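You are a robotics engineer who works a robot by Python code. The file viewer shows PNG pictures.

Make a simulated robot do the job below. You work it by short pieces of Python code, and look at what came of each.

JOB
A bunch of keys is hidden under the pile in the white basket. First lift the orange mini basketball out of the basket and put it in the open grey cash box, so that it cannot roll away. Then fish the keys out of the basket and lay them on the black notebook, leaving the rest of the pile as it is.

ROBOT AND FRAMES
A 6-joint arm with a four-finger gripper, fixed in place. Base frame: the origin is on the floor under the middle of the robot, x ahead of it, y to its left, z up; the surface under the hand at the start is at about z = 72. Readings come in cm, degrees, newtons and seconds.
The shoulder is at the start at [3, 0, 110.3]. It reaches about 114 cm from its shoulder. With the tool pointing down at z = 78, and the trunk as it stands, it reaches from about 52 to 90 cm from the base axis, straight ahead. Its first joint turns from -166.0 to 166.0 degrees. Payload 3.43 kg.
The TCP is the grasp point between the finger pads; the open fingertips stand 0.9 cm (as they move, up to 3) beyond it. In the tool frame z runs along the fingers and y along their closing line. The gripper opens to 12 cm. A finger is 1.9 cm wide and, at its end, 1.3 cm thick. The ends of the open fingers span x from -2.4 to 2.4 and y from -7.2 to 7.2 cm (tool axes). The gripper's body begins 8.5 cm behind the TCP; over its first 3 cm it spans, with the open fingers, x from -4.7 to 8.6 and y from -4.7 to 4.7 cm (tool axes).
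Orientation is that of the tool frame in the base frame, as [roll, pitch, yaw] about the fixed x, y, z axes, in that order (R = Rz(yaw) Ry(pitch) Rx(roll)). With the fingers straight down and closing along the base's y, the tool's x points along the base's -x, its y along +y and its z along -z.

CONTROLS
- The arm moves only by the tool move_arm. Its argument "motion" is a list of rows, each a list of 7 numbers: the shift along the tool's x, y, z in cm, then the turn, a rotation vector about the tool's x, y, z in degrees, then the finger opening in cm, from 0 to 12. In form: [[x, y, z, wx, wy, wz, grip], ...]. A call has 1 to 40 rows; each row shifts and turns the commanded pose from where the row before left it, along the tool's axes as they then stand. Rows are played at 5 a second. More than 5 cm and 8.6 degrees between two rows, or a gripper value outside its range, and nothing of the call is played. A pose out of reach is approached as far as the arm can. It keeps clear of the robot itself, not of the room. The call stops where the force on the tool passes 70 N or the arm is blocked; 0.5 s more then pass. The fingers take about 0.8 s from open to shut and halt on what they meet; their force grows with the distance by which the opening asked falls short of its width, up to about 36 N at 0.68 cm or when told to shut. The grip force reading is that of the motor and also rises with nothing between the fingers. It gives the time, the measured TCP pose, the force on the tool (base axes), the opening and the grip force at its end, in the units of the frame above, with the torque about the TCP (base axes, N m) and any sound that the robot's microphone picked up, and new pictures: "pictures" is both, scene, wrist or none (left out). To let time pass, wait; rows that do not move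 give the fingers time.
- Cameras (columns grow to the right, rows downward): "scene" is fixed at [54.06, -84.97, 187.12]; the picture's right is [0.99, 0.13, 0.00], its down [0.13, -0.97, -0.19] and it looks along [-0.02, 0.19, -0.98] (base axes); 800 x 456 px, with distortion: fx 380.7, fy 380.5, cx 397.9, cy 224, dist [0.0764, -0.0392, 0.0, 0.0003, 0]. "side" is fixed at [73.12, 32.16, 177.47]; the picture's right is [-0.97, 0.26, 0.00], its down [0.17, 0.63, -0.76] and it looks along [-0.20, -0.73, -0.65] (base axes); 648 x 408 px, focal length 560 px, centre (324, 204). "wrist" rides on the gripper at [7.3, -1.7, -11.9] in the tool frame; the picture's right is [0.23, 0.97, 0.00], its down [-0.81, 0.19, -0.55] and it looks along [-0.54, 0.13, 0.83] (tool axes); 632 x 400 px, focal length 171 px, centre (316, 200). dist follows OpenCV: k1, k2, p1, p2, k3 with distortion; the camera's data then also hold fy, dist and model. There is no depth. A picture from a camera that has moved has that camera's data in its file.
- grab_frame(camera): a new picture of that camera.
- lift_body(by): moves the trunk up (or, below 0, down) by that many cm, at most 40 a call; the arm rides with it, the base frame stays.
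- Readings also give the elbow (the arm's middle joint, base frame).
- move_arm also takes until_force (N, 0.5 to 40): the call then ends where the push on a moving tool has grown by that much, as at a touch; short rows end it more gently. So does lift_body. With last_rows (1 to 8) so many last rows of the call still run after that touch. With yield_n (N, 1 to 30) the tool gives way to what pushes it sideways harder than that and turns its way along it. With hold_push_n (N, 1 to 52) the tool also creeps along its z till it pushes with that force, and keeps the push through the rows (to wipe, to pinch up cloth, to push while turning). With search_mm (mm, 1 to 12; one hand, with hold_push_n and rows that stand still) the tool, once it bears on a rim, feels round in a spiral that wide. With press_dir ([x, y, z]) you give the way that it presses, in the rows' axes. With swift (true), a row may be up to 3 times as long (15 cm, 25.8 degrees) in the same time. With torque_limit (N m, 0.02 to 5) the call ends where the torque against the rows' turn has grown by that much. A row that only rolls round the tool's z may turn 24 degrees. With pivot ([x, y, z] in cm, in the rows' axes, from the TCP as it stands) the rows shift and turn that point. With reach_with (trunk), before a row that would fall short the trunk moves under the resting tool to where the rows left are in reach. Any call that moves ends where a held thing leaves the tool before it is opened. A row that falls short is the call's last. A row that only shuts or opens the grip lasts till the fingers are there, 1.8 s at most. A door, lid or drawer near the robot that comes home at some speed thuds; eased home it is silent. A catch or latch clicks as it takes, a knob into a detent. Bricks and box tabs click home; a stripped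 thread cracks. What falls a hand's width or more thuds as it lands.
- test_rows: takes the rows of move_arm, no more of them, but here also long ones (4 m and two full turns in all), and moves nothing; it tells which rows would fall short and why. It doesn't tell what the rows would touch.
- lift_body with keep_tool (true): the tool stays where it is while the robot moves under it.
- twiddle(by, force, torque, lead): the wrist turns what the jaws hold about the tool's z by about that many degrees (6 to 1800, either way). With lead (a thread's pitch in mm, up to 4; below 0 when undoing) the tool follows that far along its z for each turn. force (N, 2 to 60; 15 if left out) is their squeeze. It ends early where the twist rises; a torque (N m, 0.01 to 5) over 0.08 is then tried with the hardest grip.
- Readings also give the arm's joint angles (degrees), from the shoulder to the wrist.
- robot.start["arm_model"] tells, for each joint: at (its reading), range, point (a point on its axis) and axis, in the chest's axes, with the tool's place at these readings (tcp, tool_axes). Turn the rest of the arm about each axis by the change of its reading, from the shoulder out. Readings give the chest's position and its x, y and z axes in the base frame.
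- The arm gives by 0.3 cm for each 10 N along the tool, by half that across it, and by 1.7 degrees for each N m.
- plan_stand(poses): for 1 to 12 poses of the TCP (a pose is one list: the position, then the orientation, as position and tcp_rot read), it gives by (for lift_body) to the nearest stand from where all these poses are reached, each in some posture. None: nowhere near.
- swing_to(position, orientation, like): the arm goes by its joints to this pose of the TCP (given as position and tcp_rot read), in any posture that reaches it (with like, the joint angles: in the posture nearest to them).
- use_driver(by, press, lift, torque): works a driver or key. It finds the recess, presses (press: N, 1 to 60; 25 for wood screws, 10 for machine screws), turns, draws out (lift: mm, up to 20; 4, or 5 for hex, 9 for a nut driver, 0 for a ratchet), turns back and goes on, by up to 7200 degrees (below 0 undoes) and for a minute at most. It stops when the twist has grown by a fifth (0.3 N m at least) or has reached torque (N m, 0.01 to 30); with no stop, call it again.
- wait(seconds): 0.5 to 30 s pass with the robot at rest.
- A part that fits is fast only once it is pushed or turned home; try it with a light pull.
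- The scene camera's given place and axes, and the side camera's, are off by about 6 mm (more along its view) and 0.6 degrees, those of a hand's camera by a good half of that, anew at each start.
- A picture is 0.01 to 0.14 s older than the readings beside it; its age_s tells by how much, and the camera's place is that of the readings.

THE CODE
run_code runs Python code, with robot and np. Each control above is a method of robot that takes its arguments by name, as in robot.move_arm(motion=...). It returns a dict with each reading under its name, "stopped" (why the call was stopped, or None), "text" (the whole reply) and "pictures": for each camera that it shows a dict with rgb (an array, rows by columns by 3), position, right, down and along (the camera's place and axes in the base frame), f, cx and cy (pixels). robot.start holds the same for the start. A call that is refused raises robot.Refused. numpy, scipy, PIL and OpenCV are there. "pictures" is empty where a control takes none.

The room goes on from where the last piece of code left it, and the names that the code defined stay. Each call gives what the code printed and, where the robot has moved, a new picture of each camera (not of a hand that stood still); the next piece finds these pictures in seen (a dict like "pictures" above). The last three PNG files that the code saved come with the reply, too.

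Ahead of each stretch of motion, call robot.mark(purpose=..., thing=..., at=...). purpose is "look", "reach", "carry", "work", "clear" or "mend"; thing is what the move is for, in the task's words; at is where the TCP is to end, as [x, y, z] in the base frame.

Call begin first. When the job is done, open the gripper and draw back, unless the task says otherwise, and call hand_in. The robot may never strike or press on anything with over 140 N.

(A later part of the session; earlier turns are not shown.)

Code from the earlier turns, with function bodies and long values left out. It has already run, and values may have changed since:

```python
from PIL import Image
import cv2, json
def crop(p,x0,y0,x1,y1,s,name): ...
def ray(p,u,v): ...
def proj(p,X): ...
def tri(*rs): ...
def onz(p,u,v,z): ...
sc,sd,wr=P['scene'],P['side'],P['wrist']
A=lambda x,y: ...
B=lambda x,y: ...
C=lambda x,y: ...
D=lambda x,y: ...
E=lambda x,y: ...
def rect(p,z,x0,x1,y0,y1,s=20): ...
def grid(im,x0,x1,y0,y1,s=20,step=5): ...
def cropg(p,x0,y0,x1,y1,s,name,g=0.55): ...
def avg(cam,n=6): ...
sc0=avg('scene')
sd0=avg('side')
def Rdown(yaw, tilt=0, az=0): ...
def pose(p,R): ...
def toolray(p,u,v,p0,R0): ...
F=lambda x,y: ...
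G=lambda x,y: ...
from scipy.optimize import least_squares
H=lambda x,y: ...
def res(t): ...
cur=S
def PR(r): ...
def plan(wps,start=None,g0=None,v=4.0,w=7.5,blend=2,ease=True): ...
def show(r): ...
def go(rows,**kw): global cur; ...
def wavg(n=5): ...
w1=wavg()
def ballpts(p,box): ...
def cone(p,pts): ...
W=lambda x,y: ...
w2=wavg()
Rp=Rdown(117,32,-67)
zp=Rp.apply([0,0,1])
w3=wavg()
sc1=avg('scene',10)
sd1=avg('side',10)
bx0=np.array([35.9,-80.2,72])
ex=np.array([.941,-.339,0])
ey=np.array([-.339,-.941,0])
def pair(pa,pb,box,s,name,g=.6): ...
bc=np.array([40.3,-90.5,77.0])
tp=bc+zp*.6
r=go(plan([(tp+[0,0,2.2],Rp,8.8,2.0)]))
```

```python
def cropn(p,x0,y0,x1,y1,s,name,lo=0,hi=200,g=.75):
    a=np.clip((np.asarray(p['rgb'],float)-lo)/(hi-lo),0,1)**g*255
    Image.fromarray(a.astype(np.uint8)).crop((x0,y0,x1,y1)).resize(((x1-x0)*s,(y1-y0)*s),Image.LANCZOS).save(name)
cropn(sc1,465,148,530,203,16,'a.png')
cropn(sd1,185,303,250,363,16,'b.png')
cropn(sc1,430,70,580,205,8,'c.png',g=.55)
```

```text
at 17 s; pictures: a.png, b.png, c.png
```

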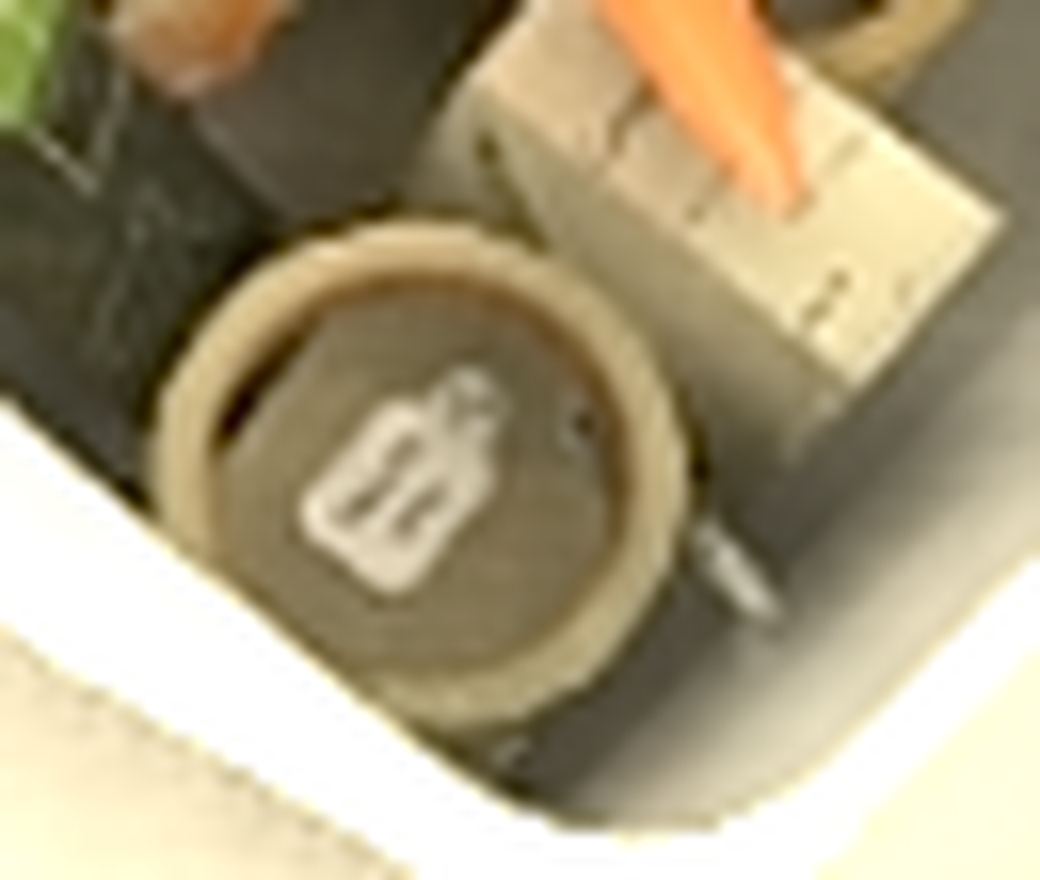

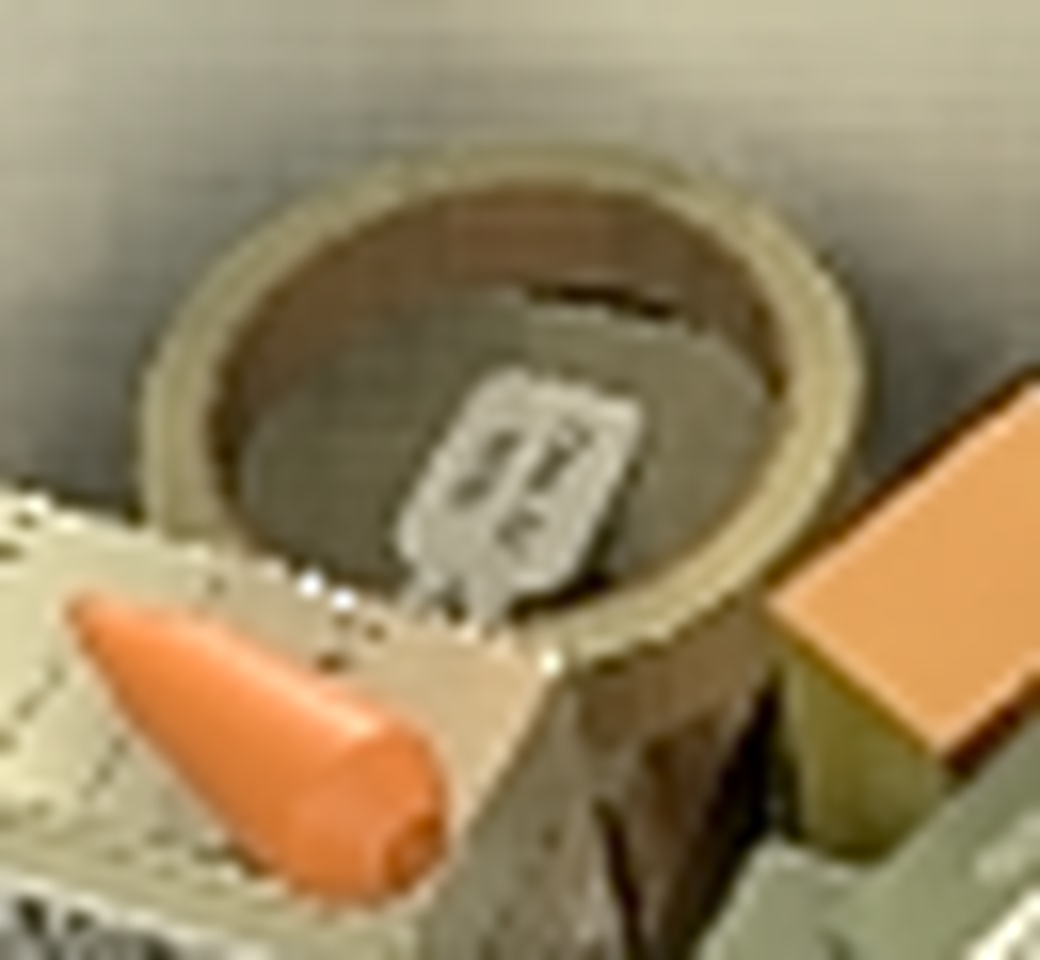

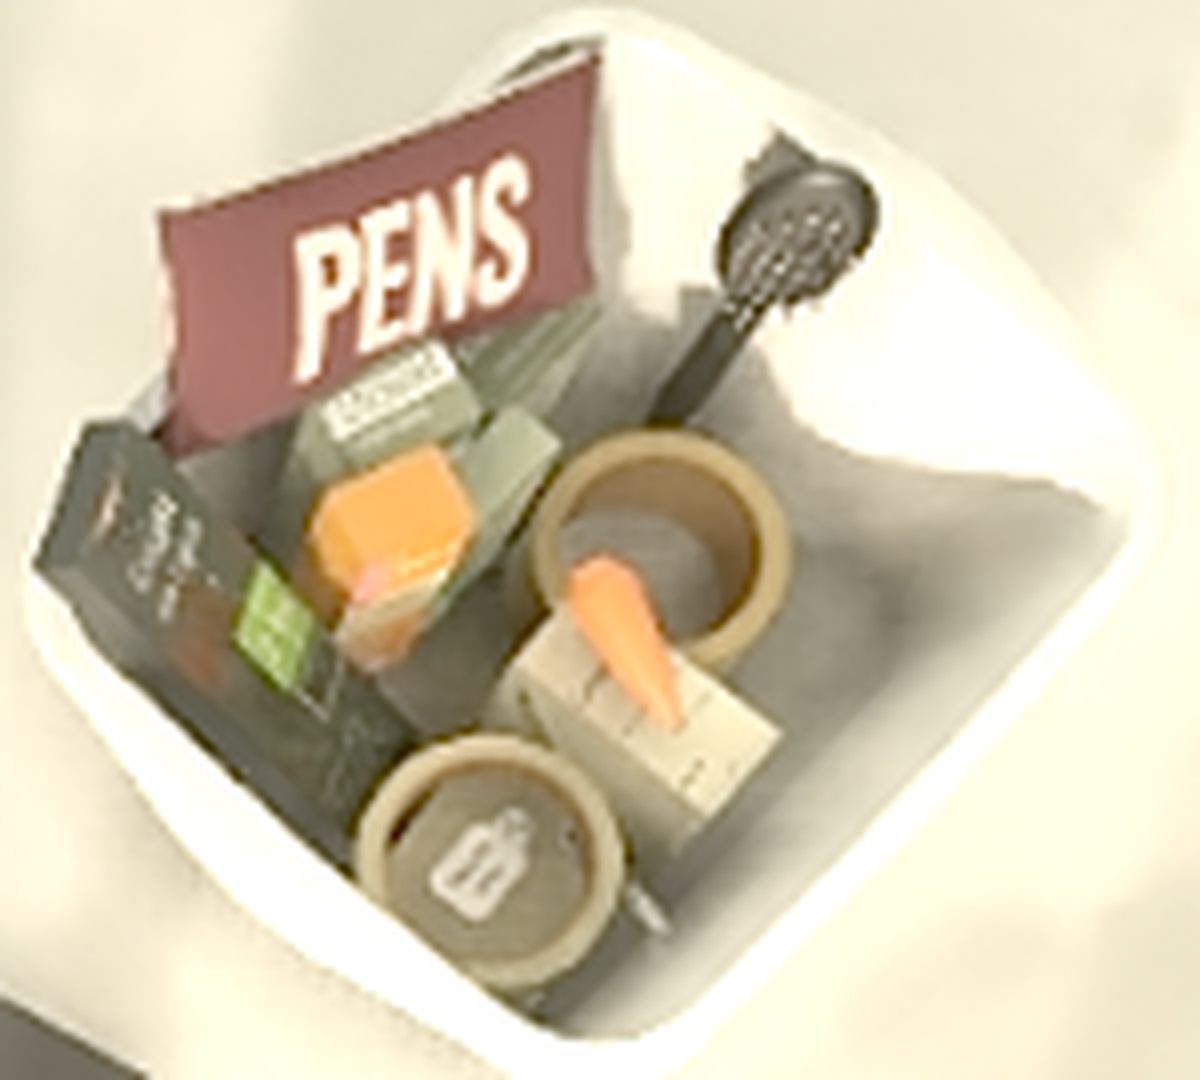

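```python
A2=lambda x,y:(465+x/16-.5,148+y/16-.5);B2=lambda x,y:(185+x/16-.5,303+y/16-.5)
for n,a,b in[('roll',(420,472),(503,408)),('tagc1',(295,512),(648,400)),('tagc2',(395,600),(495,362)),('tag hole',(467,403),(450,600)),('tag mid',(395,490),(520,482))]:
    print(n,tri(ray(sc,*A2(*a)),ray(sd,*B2(*b))))
for n,a in[('dark',(582,422)),('shiny0',(700,535)),('shiny1',(772,615)),('s2',(510,755)),('edge',(222,450)),('edge',(330,315))]:
    print(n,onz(sc,*A2(*a),76.5),onz(sc,*A2(*a),72.5))
bx=(68,88,-56,-36)
Image.fromarray(np.hstack([grid(rect(sc1,76.7,*bx,s=35),*bx,s=35),grid(rect(sd1,76.7,*bx,s=35),*bx,s=35)])).save('a.png')
cropn(w1,265,90,385,200,9,'b.png',hi=140,g=.6)
cropn(w2,255,110,425,260,7,'c.png',hi=110,g=.55)
```

```text
roll (array([ 76.58, -45.83,  77.96]), [0.3, 0.3])
tagc1 (array([ 74.65, -46.44,  76.66]), [0.26, 0.26])
tagc2 (array([ 76.65, -47.84,  76.42]), [0.31, 0.31])
tag hole (array([ 77.65, -43.89,  76.62]), [0.26, 0.26])
tag mid (array([ 76.51, -45.7 ,  76.45]), [0.26, 0.26])
dark [ 80.11 -43.98  76.5 ] [ 81.05 -42.5   72.5 ]
shiny0 [ 82.47 -45.92  76.5 ] [ 83.5  -44.51  72.5 ]
shiny1 [ 83.91 -47.32  76.5 ] [ 84.99 -45.96  72.5 ]
s2 [ 79.31 -50.64  76.5 ] [ 80.23 -49.39  72.5 ]
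edge [ 73.47 -45.36  76.5 ] [ 74.17 -43.93  72.5 ]
edge [ 75.24 -42.45  76.5 ] [ 76.01 -40.91  72.5 ]
at 17 s; pictures: a.png, b.png, c.png
```

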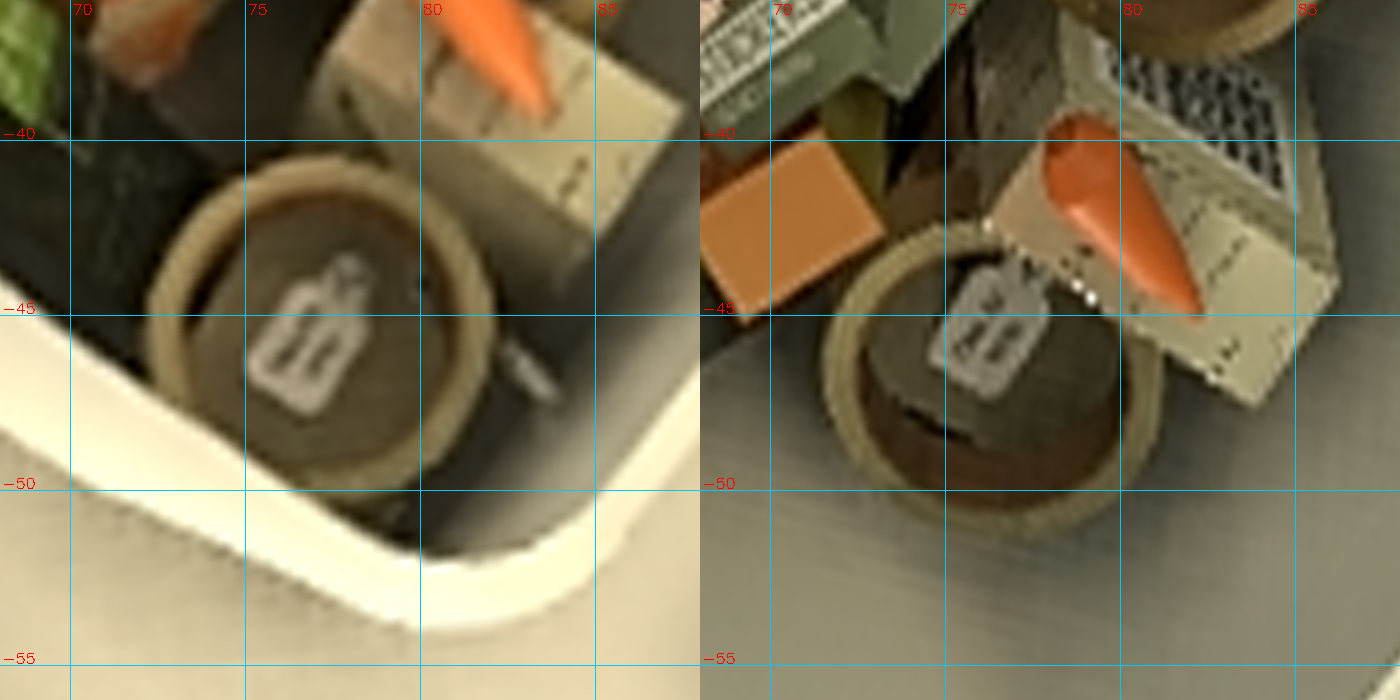

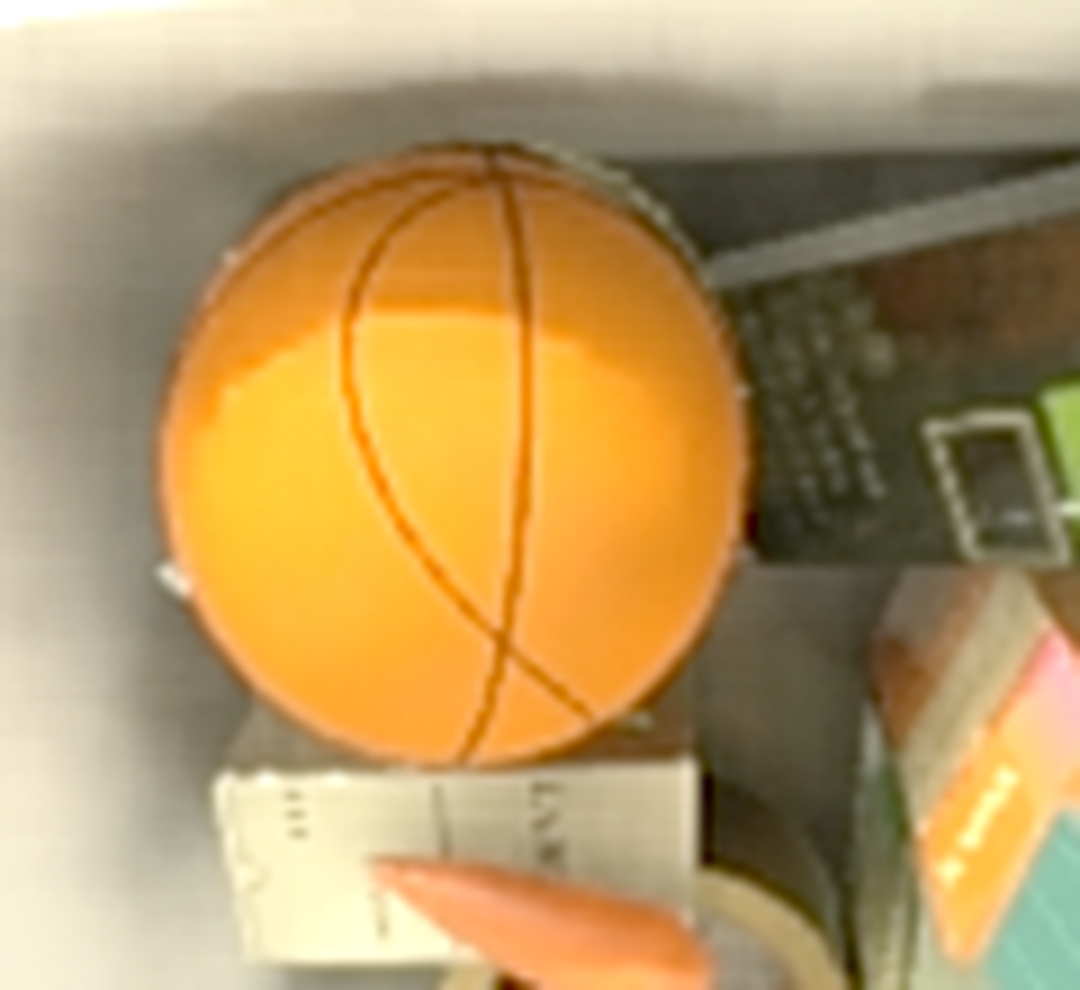

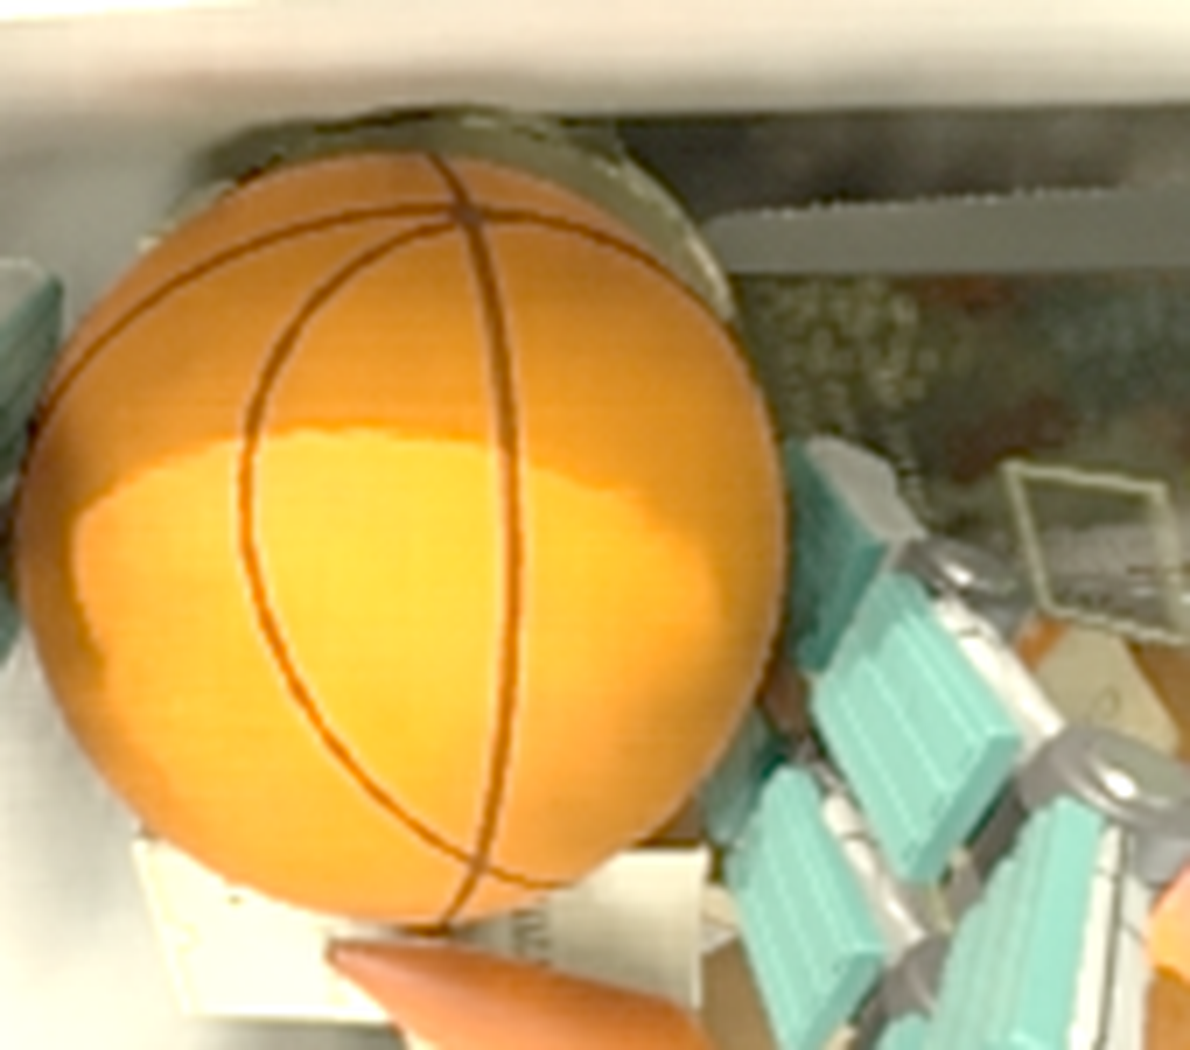

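```python
pp,RR=PR(cur)
tag=np.array([76.25,-45.7,76.3])
for t in(0,1,2,3):
    Rk=Rdown(237,t,-32);zk=Rk.apply([0,0,1])
    rows=plan([(pp+[-.5,1.2,7],RR,10.4,2.2),(pp+[-1,7,17],Rdown(125,29,-66),10.0),([60,-62,101],Rdown(190,12,-47),6),(tag-zk*21,Rdown(232,t+1,-32),3.4),(tag-zk*12,Rk,3.3,3)])
    print(t,len(rows),robot.test_rows(motion=rows+[[0,0,5,0,0,0,3.3],[0,0,4.5,0,0,0,3.3]])['text'])
```

```text
0 26 every row is in reach
1 26 every row is in reach
2 26 every row is in reach
3 26 every row is in reach
at 17 s; pictures: scene, wrist, side
```

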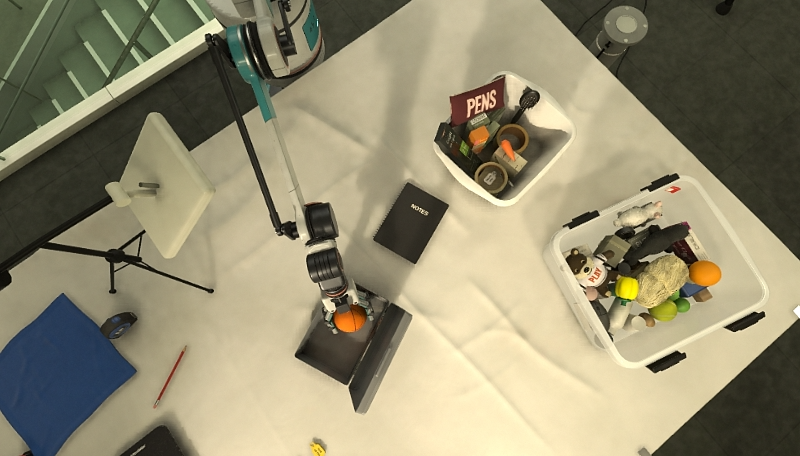

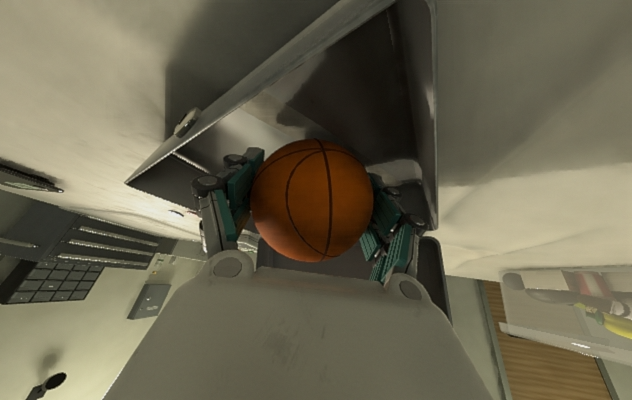

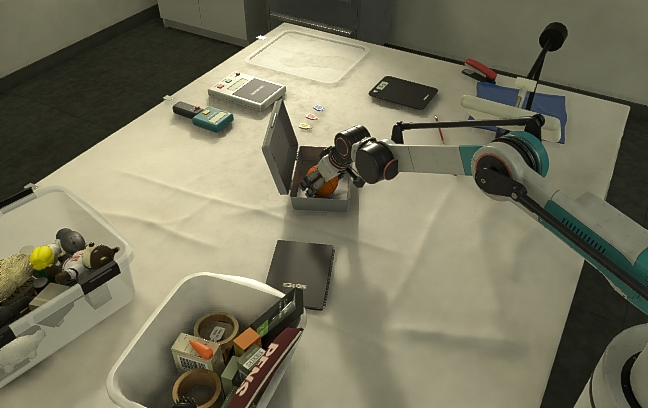

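```python
Rk=Rdown(237,0,-32);zk=Rk.apply([0,0,1])
up=pp+[-.8,2.2,10]
robot.mark(purpose="clear",thing="orange mini basketball",at=[float(x) for x in up])
r=go([[0,0,0,0,0,0,g] for g in(9.5,10.0,10.5)]+plan([(pp+[-.2,.4,3],RR,10.5,1.5),(up,RR,10.5,3.5)],blend=1))
if r['stopped'] is None:
    robot.mark(purpose="reach",thing="bunch of keys",at=[76.25,-45.7,79.0])
    go(plan([(pp+[0,11,19],Rdown(132,27,-64),10.0),([60,-62,101],Rdown(190,12,-47),8),(tag-zk*21+[-1,0,0],Rdown(232,1,-32),6.5),(tag-zk*12,Rk,6,3)],g0=10.5))
```

```text
time_s: 19.5
position: [39.59, -88.65, 86.56]
tcp_rot: [-177.6, 31.8, 117.7]
contact_force: [0.5, -0.5, -0.1]
wrist_torque: [0.0, -0.01, 0.02]
gripper_width: 10.47
gripper_force: 0.0
joint angles: [67.8, 68.6, 0.0, 117.7, 0.7, 57.9, -5.1]
elbow: [17.6, -35.7, 125.48]
joints allow a turn about the tool's z of: [170.0, -160.0]
trunk travel left (down, up): [-9.0, 45.0]
chest position: [0.22, -0.33, 110.22]
chest axes: [[1.0, 0.0, -0.0019], [0.0, 1.0, 0.0033], [0.0019, -0.0033, 1.0]]
time_s: 24.3
position: [76.34, -45.59, 88.1]
tcp_rot: [-179.8, -0.1, -123.0]
contact_force: [0.5, 0.7, 0.6]
wrist_torque: [0.0, 0.0, -0.01]
gripper_width: 6.11
gripper_force: 0.0
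joint angles: [31.9, 70.2, 0.0, 107.4, -0.1, 89.6, -88.9]
elbow: [36.09, -20.7, 124.37]
joints allow a turn about the tool's z of: [260.0, -80.0]
trunk travel left (down, up): [-9.0, 45.0]
chest position: [0.38, -0.29, 110.23]
chest axes: [[1.0, 0.0001, -0.004], [-0.0001, 1.0, 0.0017], [0.004, -0.0017, 1.0]]
at 24 s; pictures: scene, wrist, side
```

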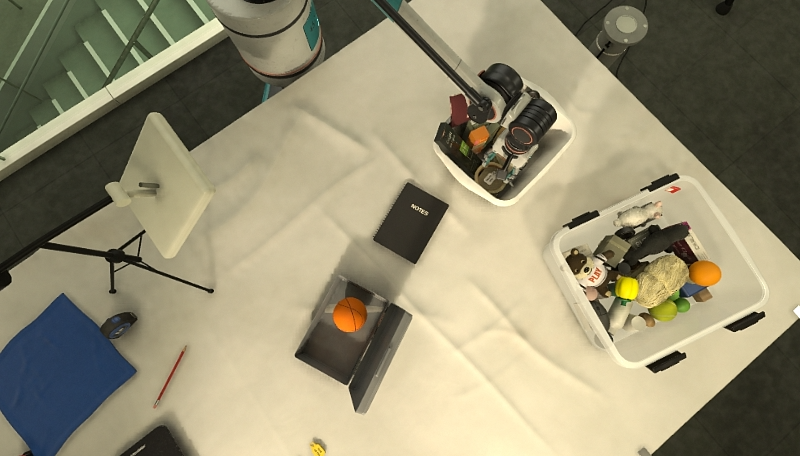

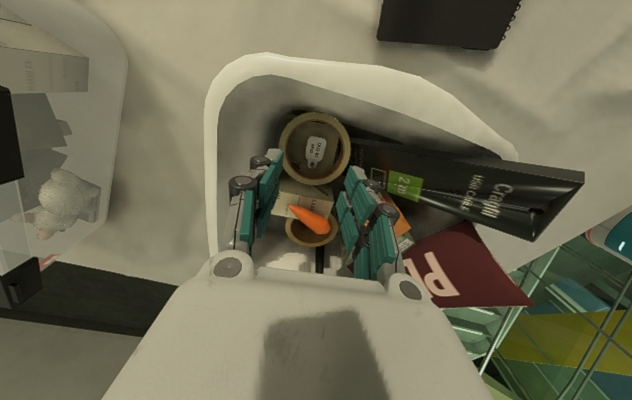

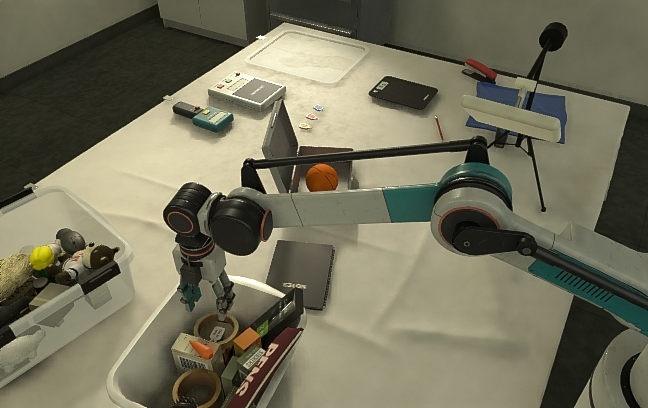

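```python
w4=wavg(16)
cropn(w4,268,100,368,195,11,'a.png',hi=150,g=.7)
cropn(w4,220,70,440,280,5,'b.png',hi=150,g=.6)
```

```text
at 24 s; pictures: a.png, b.png
```

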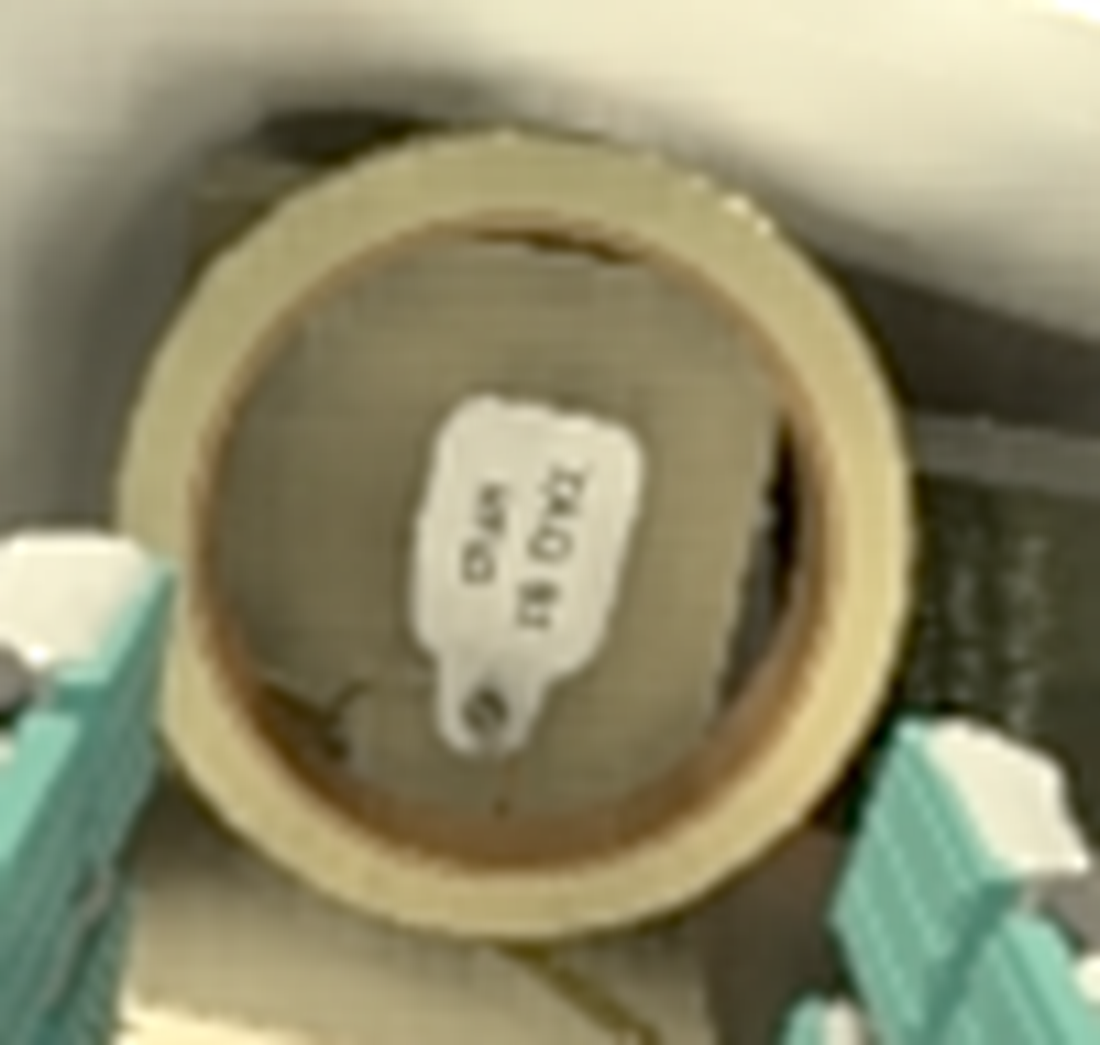

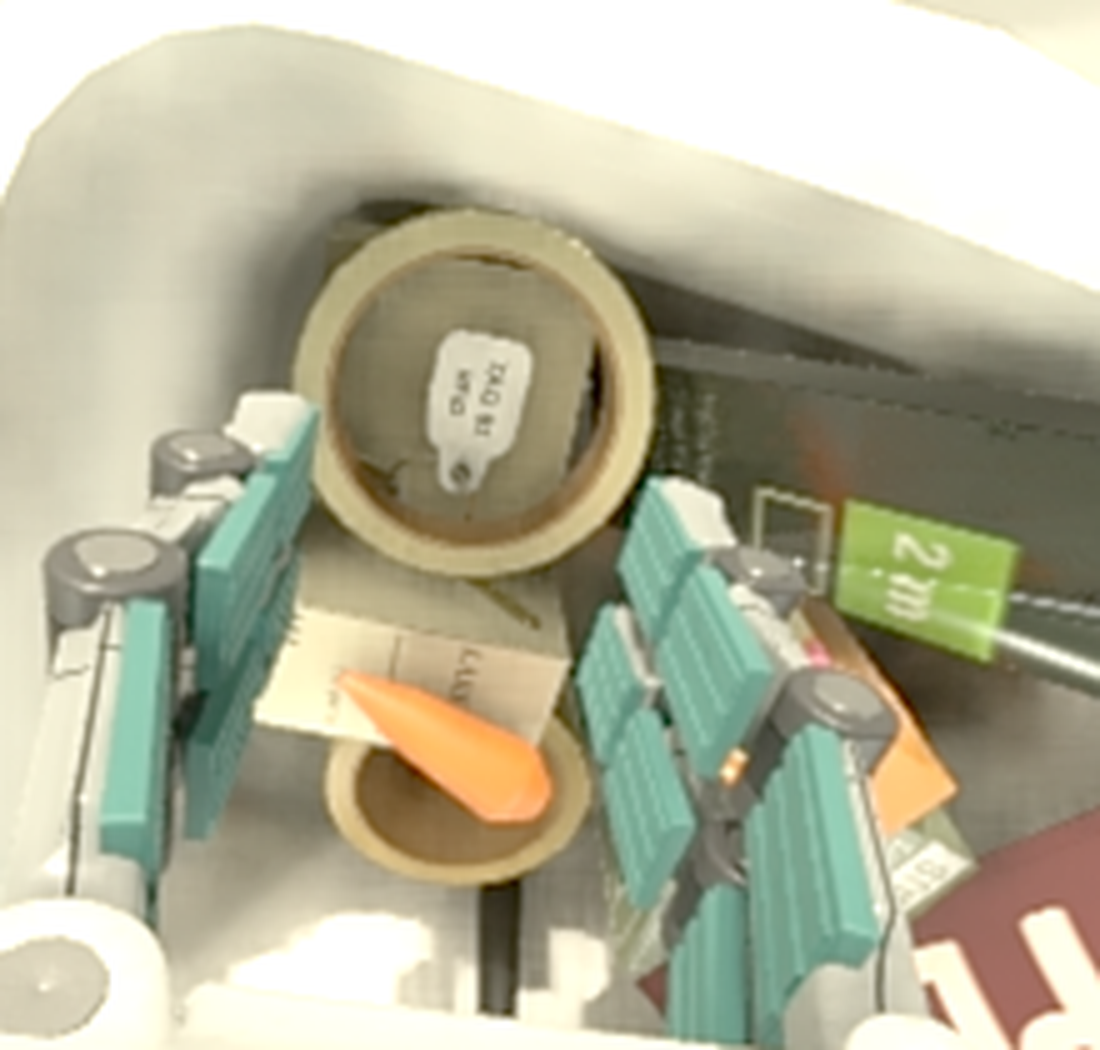

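```python
w4=wavg(40);sc2=avg('scene',20);sd2=avg('side',20)
print(w4['rgb'][140,300],w4['rgb'][168,305],w4['rgb'][168,298])
cropn(w4,280,145,335,190,22,'a.png',lo=15,hi=95,g=1)
bx=(70,87,-54,-38)
def st(p,lo,hi):
    q=dict(p);q['rgb']=np.clip((p['rgb']-lo)/(hi-lo),0,1)**.8*255;return q
Image.fromarray(np.hstack([grid(rect(st(w4,5,120),76.2,*bx,s=45),*bx,s=45),grid(rect(st(sc1,5,170),76.2,*bx,s=45),*bx,s=45)])).save('b.png')
cropn(sc2,465,148,530,203,16,'c.png',hi=150)
```

```text
[52.275 47.3   29.525] [48.35  43.15  26.525] [18.125 12.45   1.4  ]
at 24 s; pictures: a.png, b.png, c.png
```

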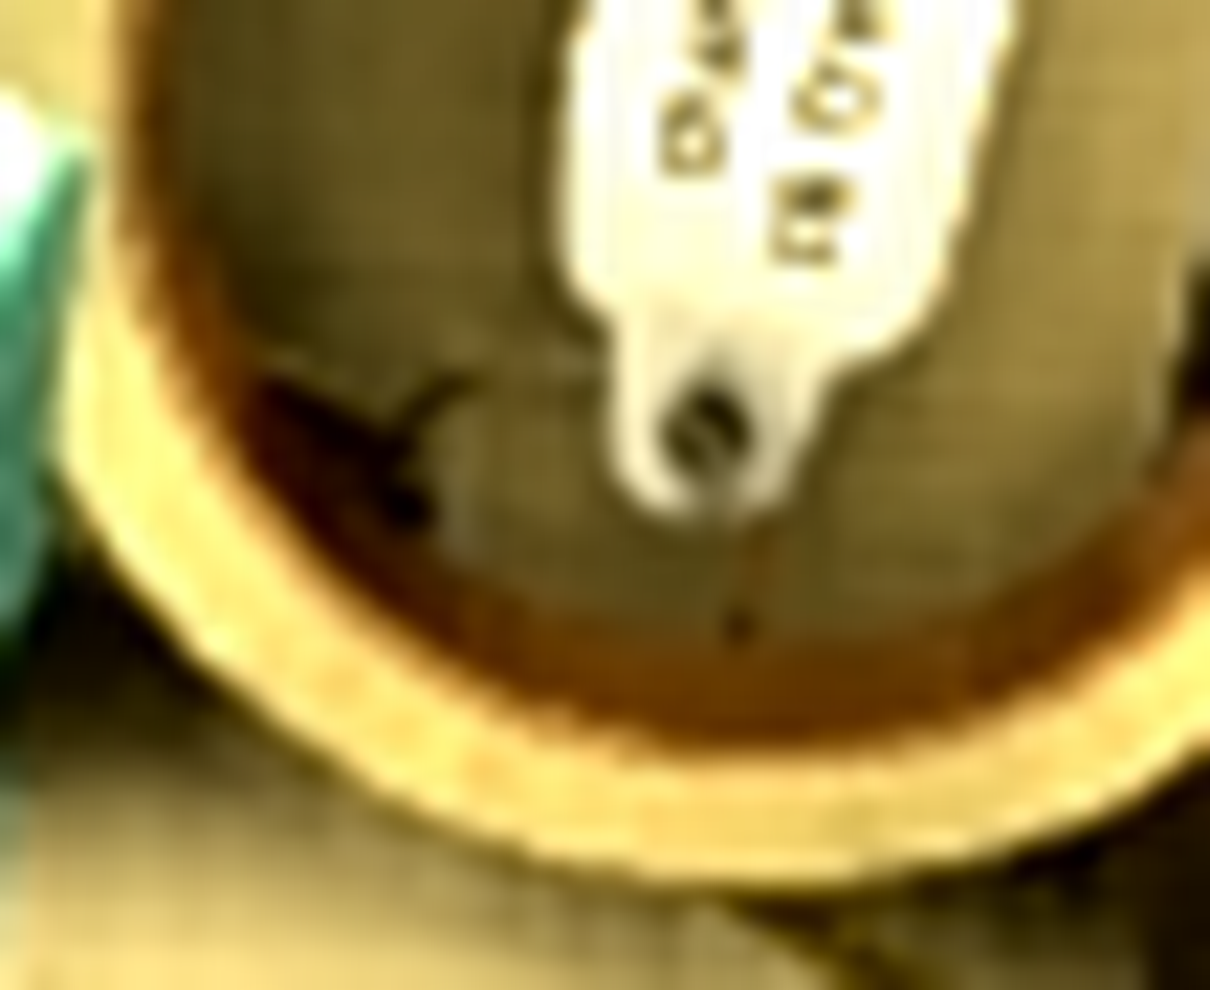

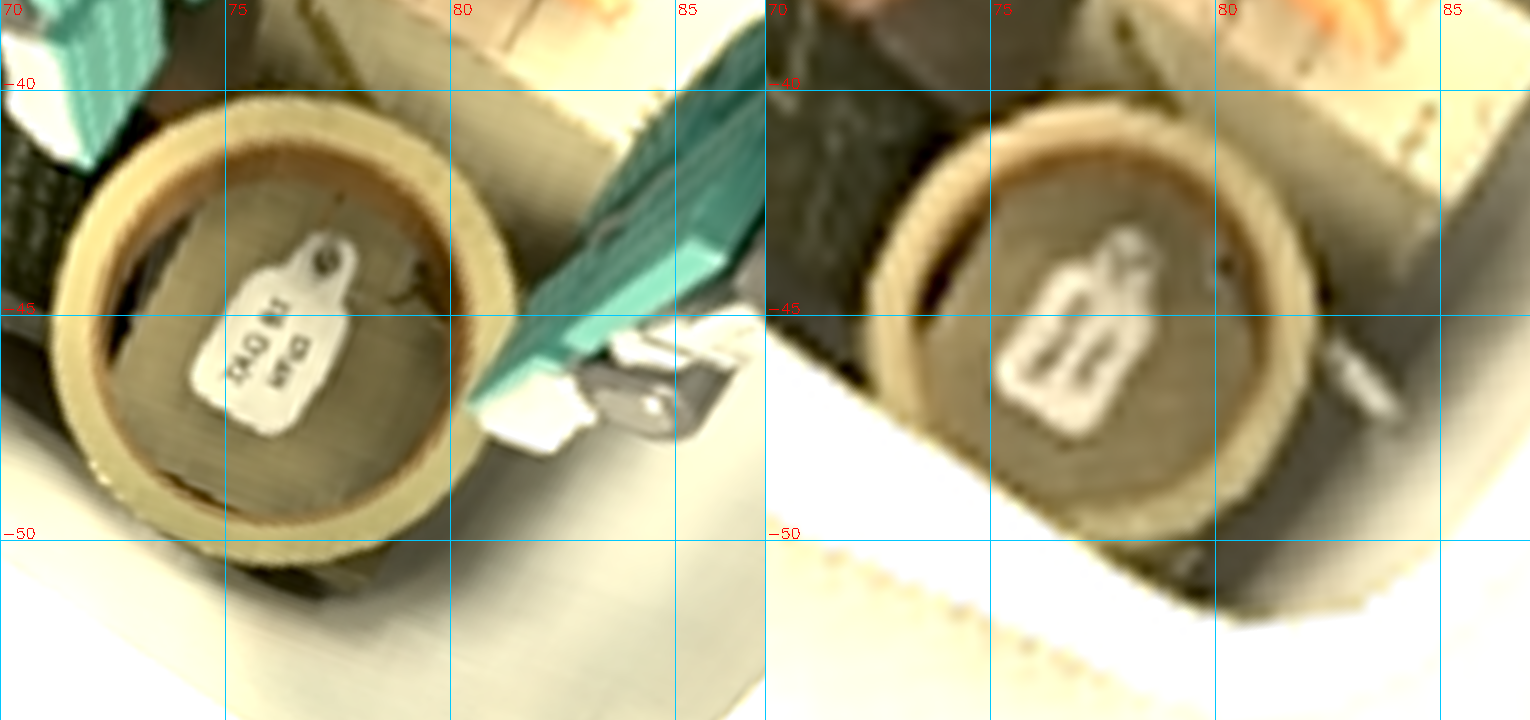

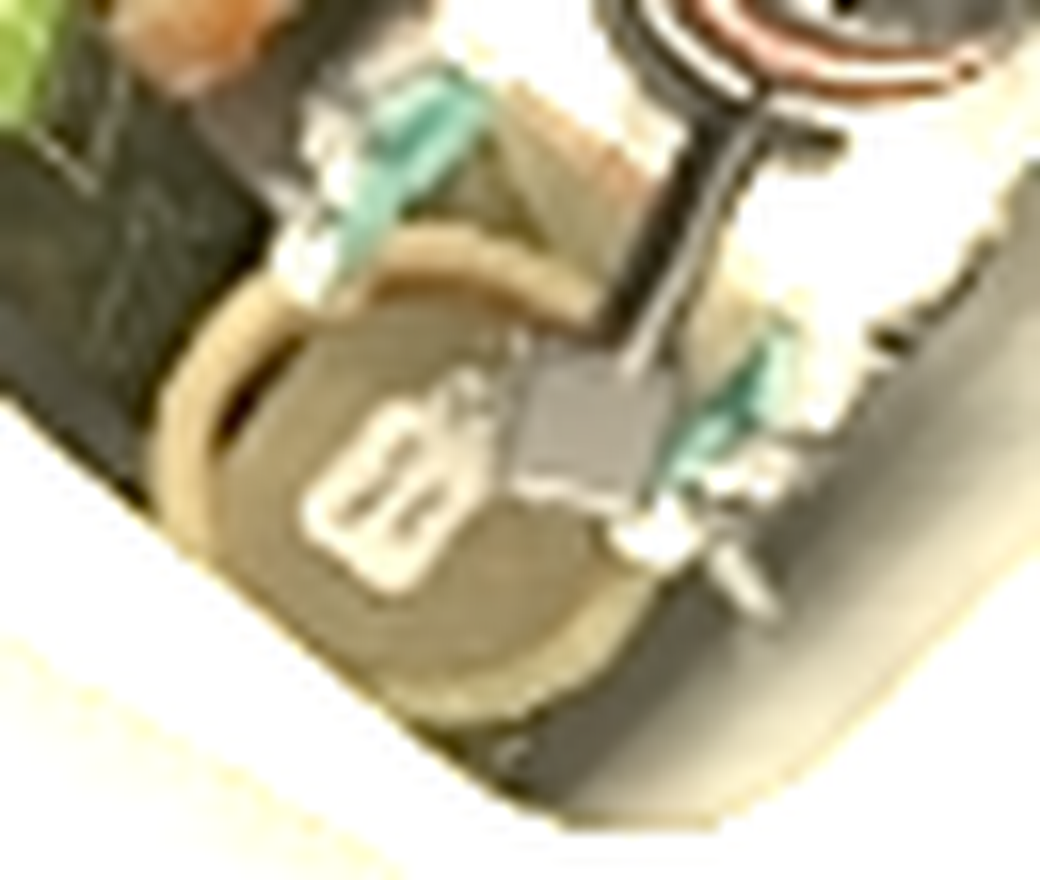

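```python
pp,RR=PR(cur);p4,R4=pp,RR
W4=lambda x,y:(268+x/11-.5,100+y/11-.5)
def circ(P2):
    P2=np.array(P2)[:,:2];s=least_squares(lambda c:np.linalg.norm(P2-c[:2],axis=1)-c[2],[*P2.mean(0),4]);return s.x.round(2),np.abs(s.fun).max().round(2)
inner=[(510,210),(400,228),(300,290),(215,410),(190,520),(205,640),(270,760),(380,842),(500,872),(620,855),(730,790),(810,680),(835,560),(815,430),(750,315),(640,235)]
outer=[(510,130),(380,150),(260,215),(160,350),(120,490),(200,790),(330,895),(500,940),(660,915),(800,815),(890,680),(915,540),(880,380),(790,255),(660,160)]
for z in(77.8,78.1,78.4):
    print(z,circ([onz(w4,*W4(*q),z) for q in inner]),circ([onz(w4,*W4(*q),z) for q in outer]))
for n,a,b in[('tagc1',(648,425),(648,400)),('tagc2',(442,388),(495,362)),('hole',(487,712),(450,600))]:
    print(n,tri(ray(w4,*W4(*a)),ray(sd,*B2(*b))))
for q in[(432,460),(413,600),(640,480),(612,630),(540,402),(487,712),(482,757)]:
    X=onz(w4,*W4(*q),76.4);print(q,X,Rk.inv().apply(X-[76.1,-45.9,76.4]).round(2))
# finger side face at x=2.4 in the tool frame
s=80;ys=np.arange(-6,6,1/s);zs=np.arange(-4,4,1/s);YY,ZZ=np.meshgrid(ys,zs)
Xw=pp+RR.apply(np.stack([np.full(YY.size,2.4),YY.ravel(),ZZ.ravel()],1))
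uv=proj(w4,Xw).astype(np.float32)
im=cv2.remap(st(w4,0,190)['rgb'].astype(np.uint8),uv[:,0].reshape(YY.shape),uv[:,1].reshape(YY.shape),cv2.INTER_CUBIC)
Image.fromarray(grid(im,-6,6,-4,4,s=s,step=1)).save('a.png')
cropn(sd2,165,262,255,352,12,'b.png')
```

```text
77.8 (array([ 76.05, -45.92,   3.96]), np.float64(0.08)) (array([ 76.11, -45.8 ,   4.86]), np.float64(0.11))
78.1 (array([ 76.02, -46.01,   3.9 ]), np.float64(0.08)) (array([ 76.07, -45.89,   4.8 ]), np.float64(0.11))
78.4 (array([ 75.98, -46.1 ,   3.85]), np.float64(0.07)) (array([ 76.04, -45.98,   4.73]), np.float64(0.1))
tagc1 (array([ 74.22, -46.66,  76.3 ]), [0.18, 0.18])
tagc2 (array([ 76.32, -47.91,  76.22]), [0.04, 0.04])
hole (array([ 77.29, -43.9 ,  76.49]), [0.11, 0.11])
(432, 460) [ 76.69 -47.18  76.4 ] [ 0.75 -1.19 -0.  ]
(413, 600) [ 77.56 -45.62  76.4 ] [-1.03 -1.07 -0.  ]
(640, 480) [ 74.33 -46.08  76.4 ] [1.11 1.39 0.  ]
(612, 630) [ 75.27 -44.37  76.4 ] [-0.83  1.53  0.  ]
(540, 402) [ 75.19 -47.38  76.4 ] [ 1.74 -0.04 -0.  ]
(487, 712) [ 77.2  -43.86  76.4 ] [-2.31  0.19  0.  ]
(482, 757) [ 77.49 -43.28  76.4 ] [-2.95  0.26  0.  ]
at 24 s; pictures: a.png, b.png
```

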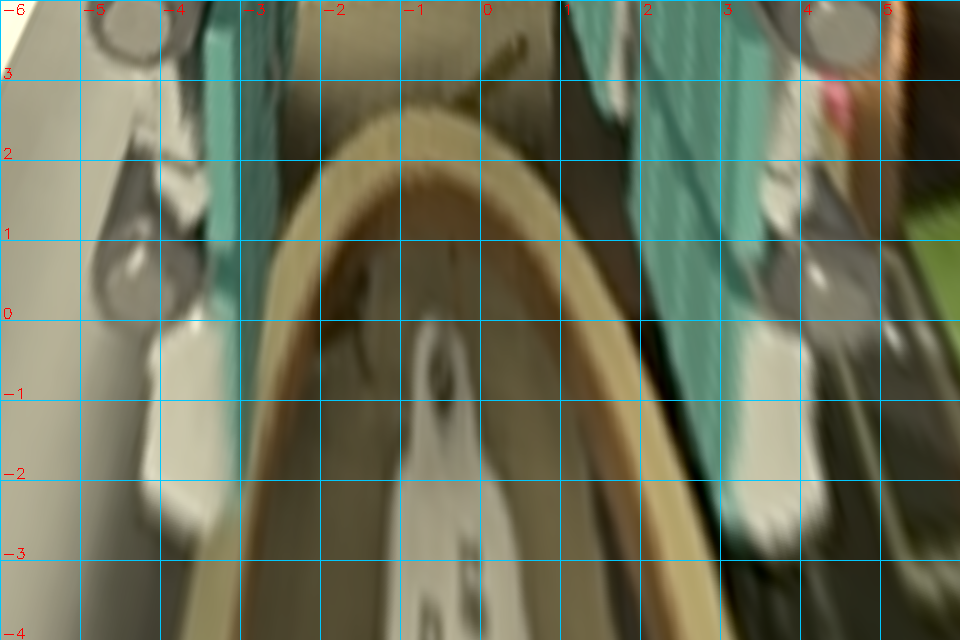

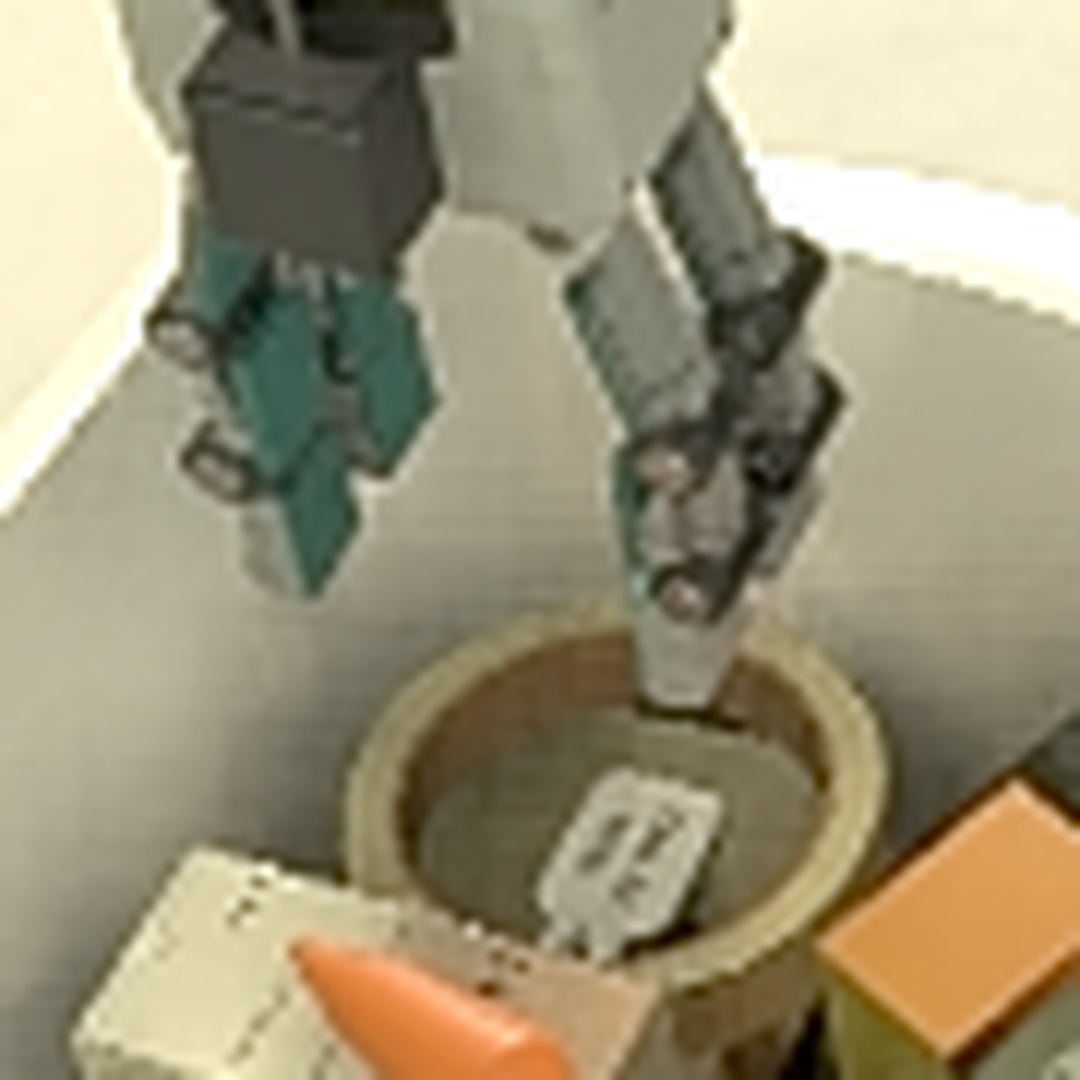

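```python
Rk=Rdown(240.5,0,-32)
robot.mark(purpose="reach",thing="bunch of keys",at=[76.0,-45.9,79.0])
go(plan([([76.05,-45.85,84.5],Rk,3.25,1.5),([76.0,-45.9,82.2],Rk,3.25,1.2)],g0=6))
w5=wavg(12)
cropn(w5,255,100,385,240,8,'a.png',hi=150,g=.7)
```

```text
time_s: 26.3
position: [75.79, -46.06, 82.33]
tcp_rot: [179.8, -0.1, -119.6]
contact_force: [0.7, 0.2, 0.8]
wrist_torque: [-0.02, 0.03, 0.0]
gripper_width: 3.18
gripper_force: 0.1
joint angles: [32.3, 74.7, 0.0, 111.7, 0.0, 89.9, -92.7]
elbow: [36.91, -21.19, 121.21]
joints allow a turn about the tool's z of: [260.0, -80.0]
trunk travel left (down, up): [-9.0, 45.0]
chest position: [0.39, -0.29, 110.23]
chest axes: [[1.0, 0.0, -0.004], [0.0, 1.0, 0.0018], [0.004, -0.0018, 1.0]]
at 26 s; pictures: scene, wrist, side, a.png
```

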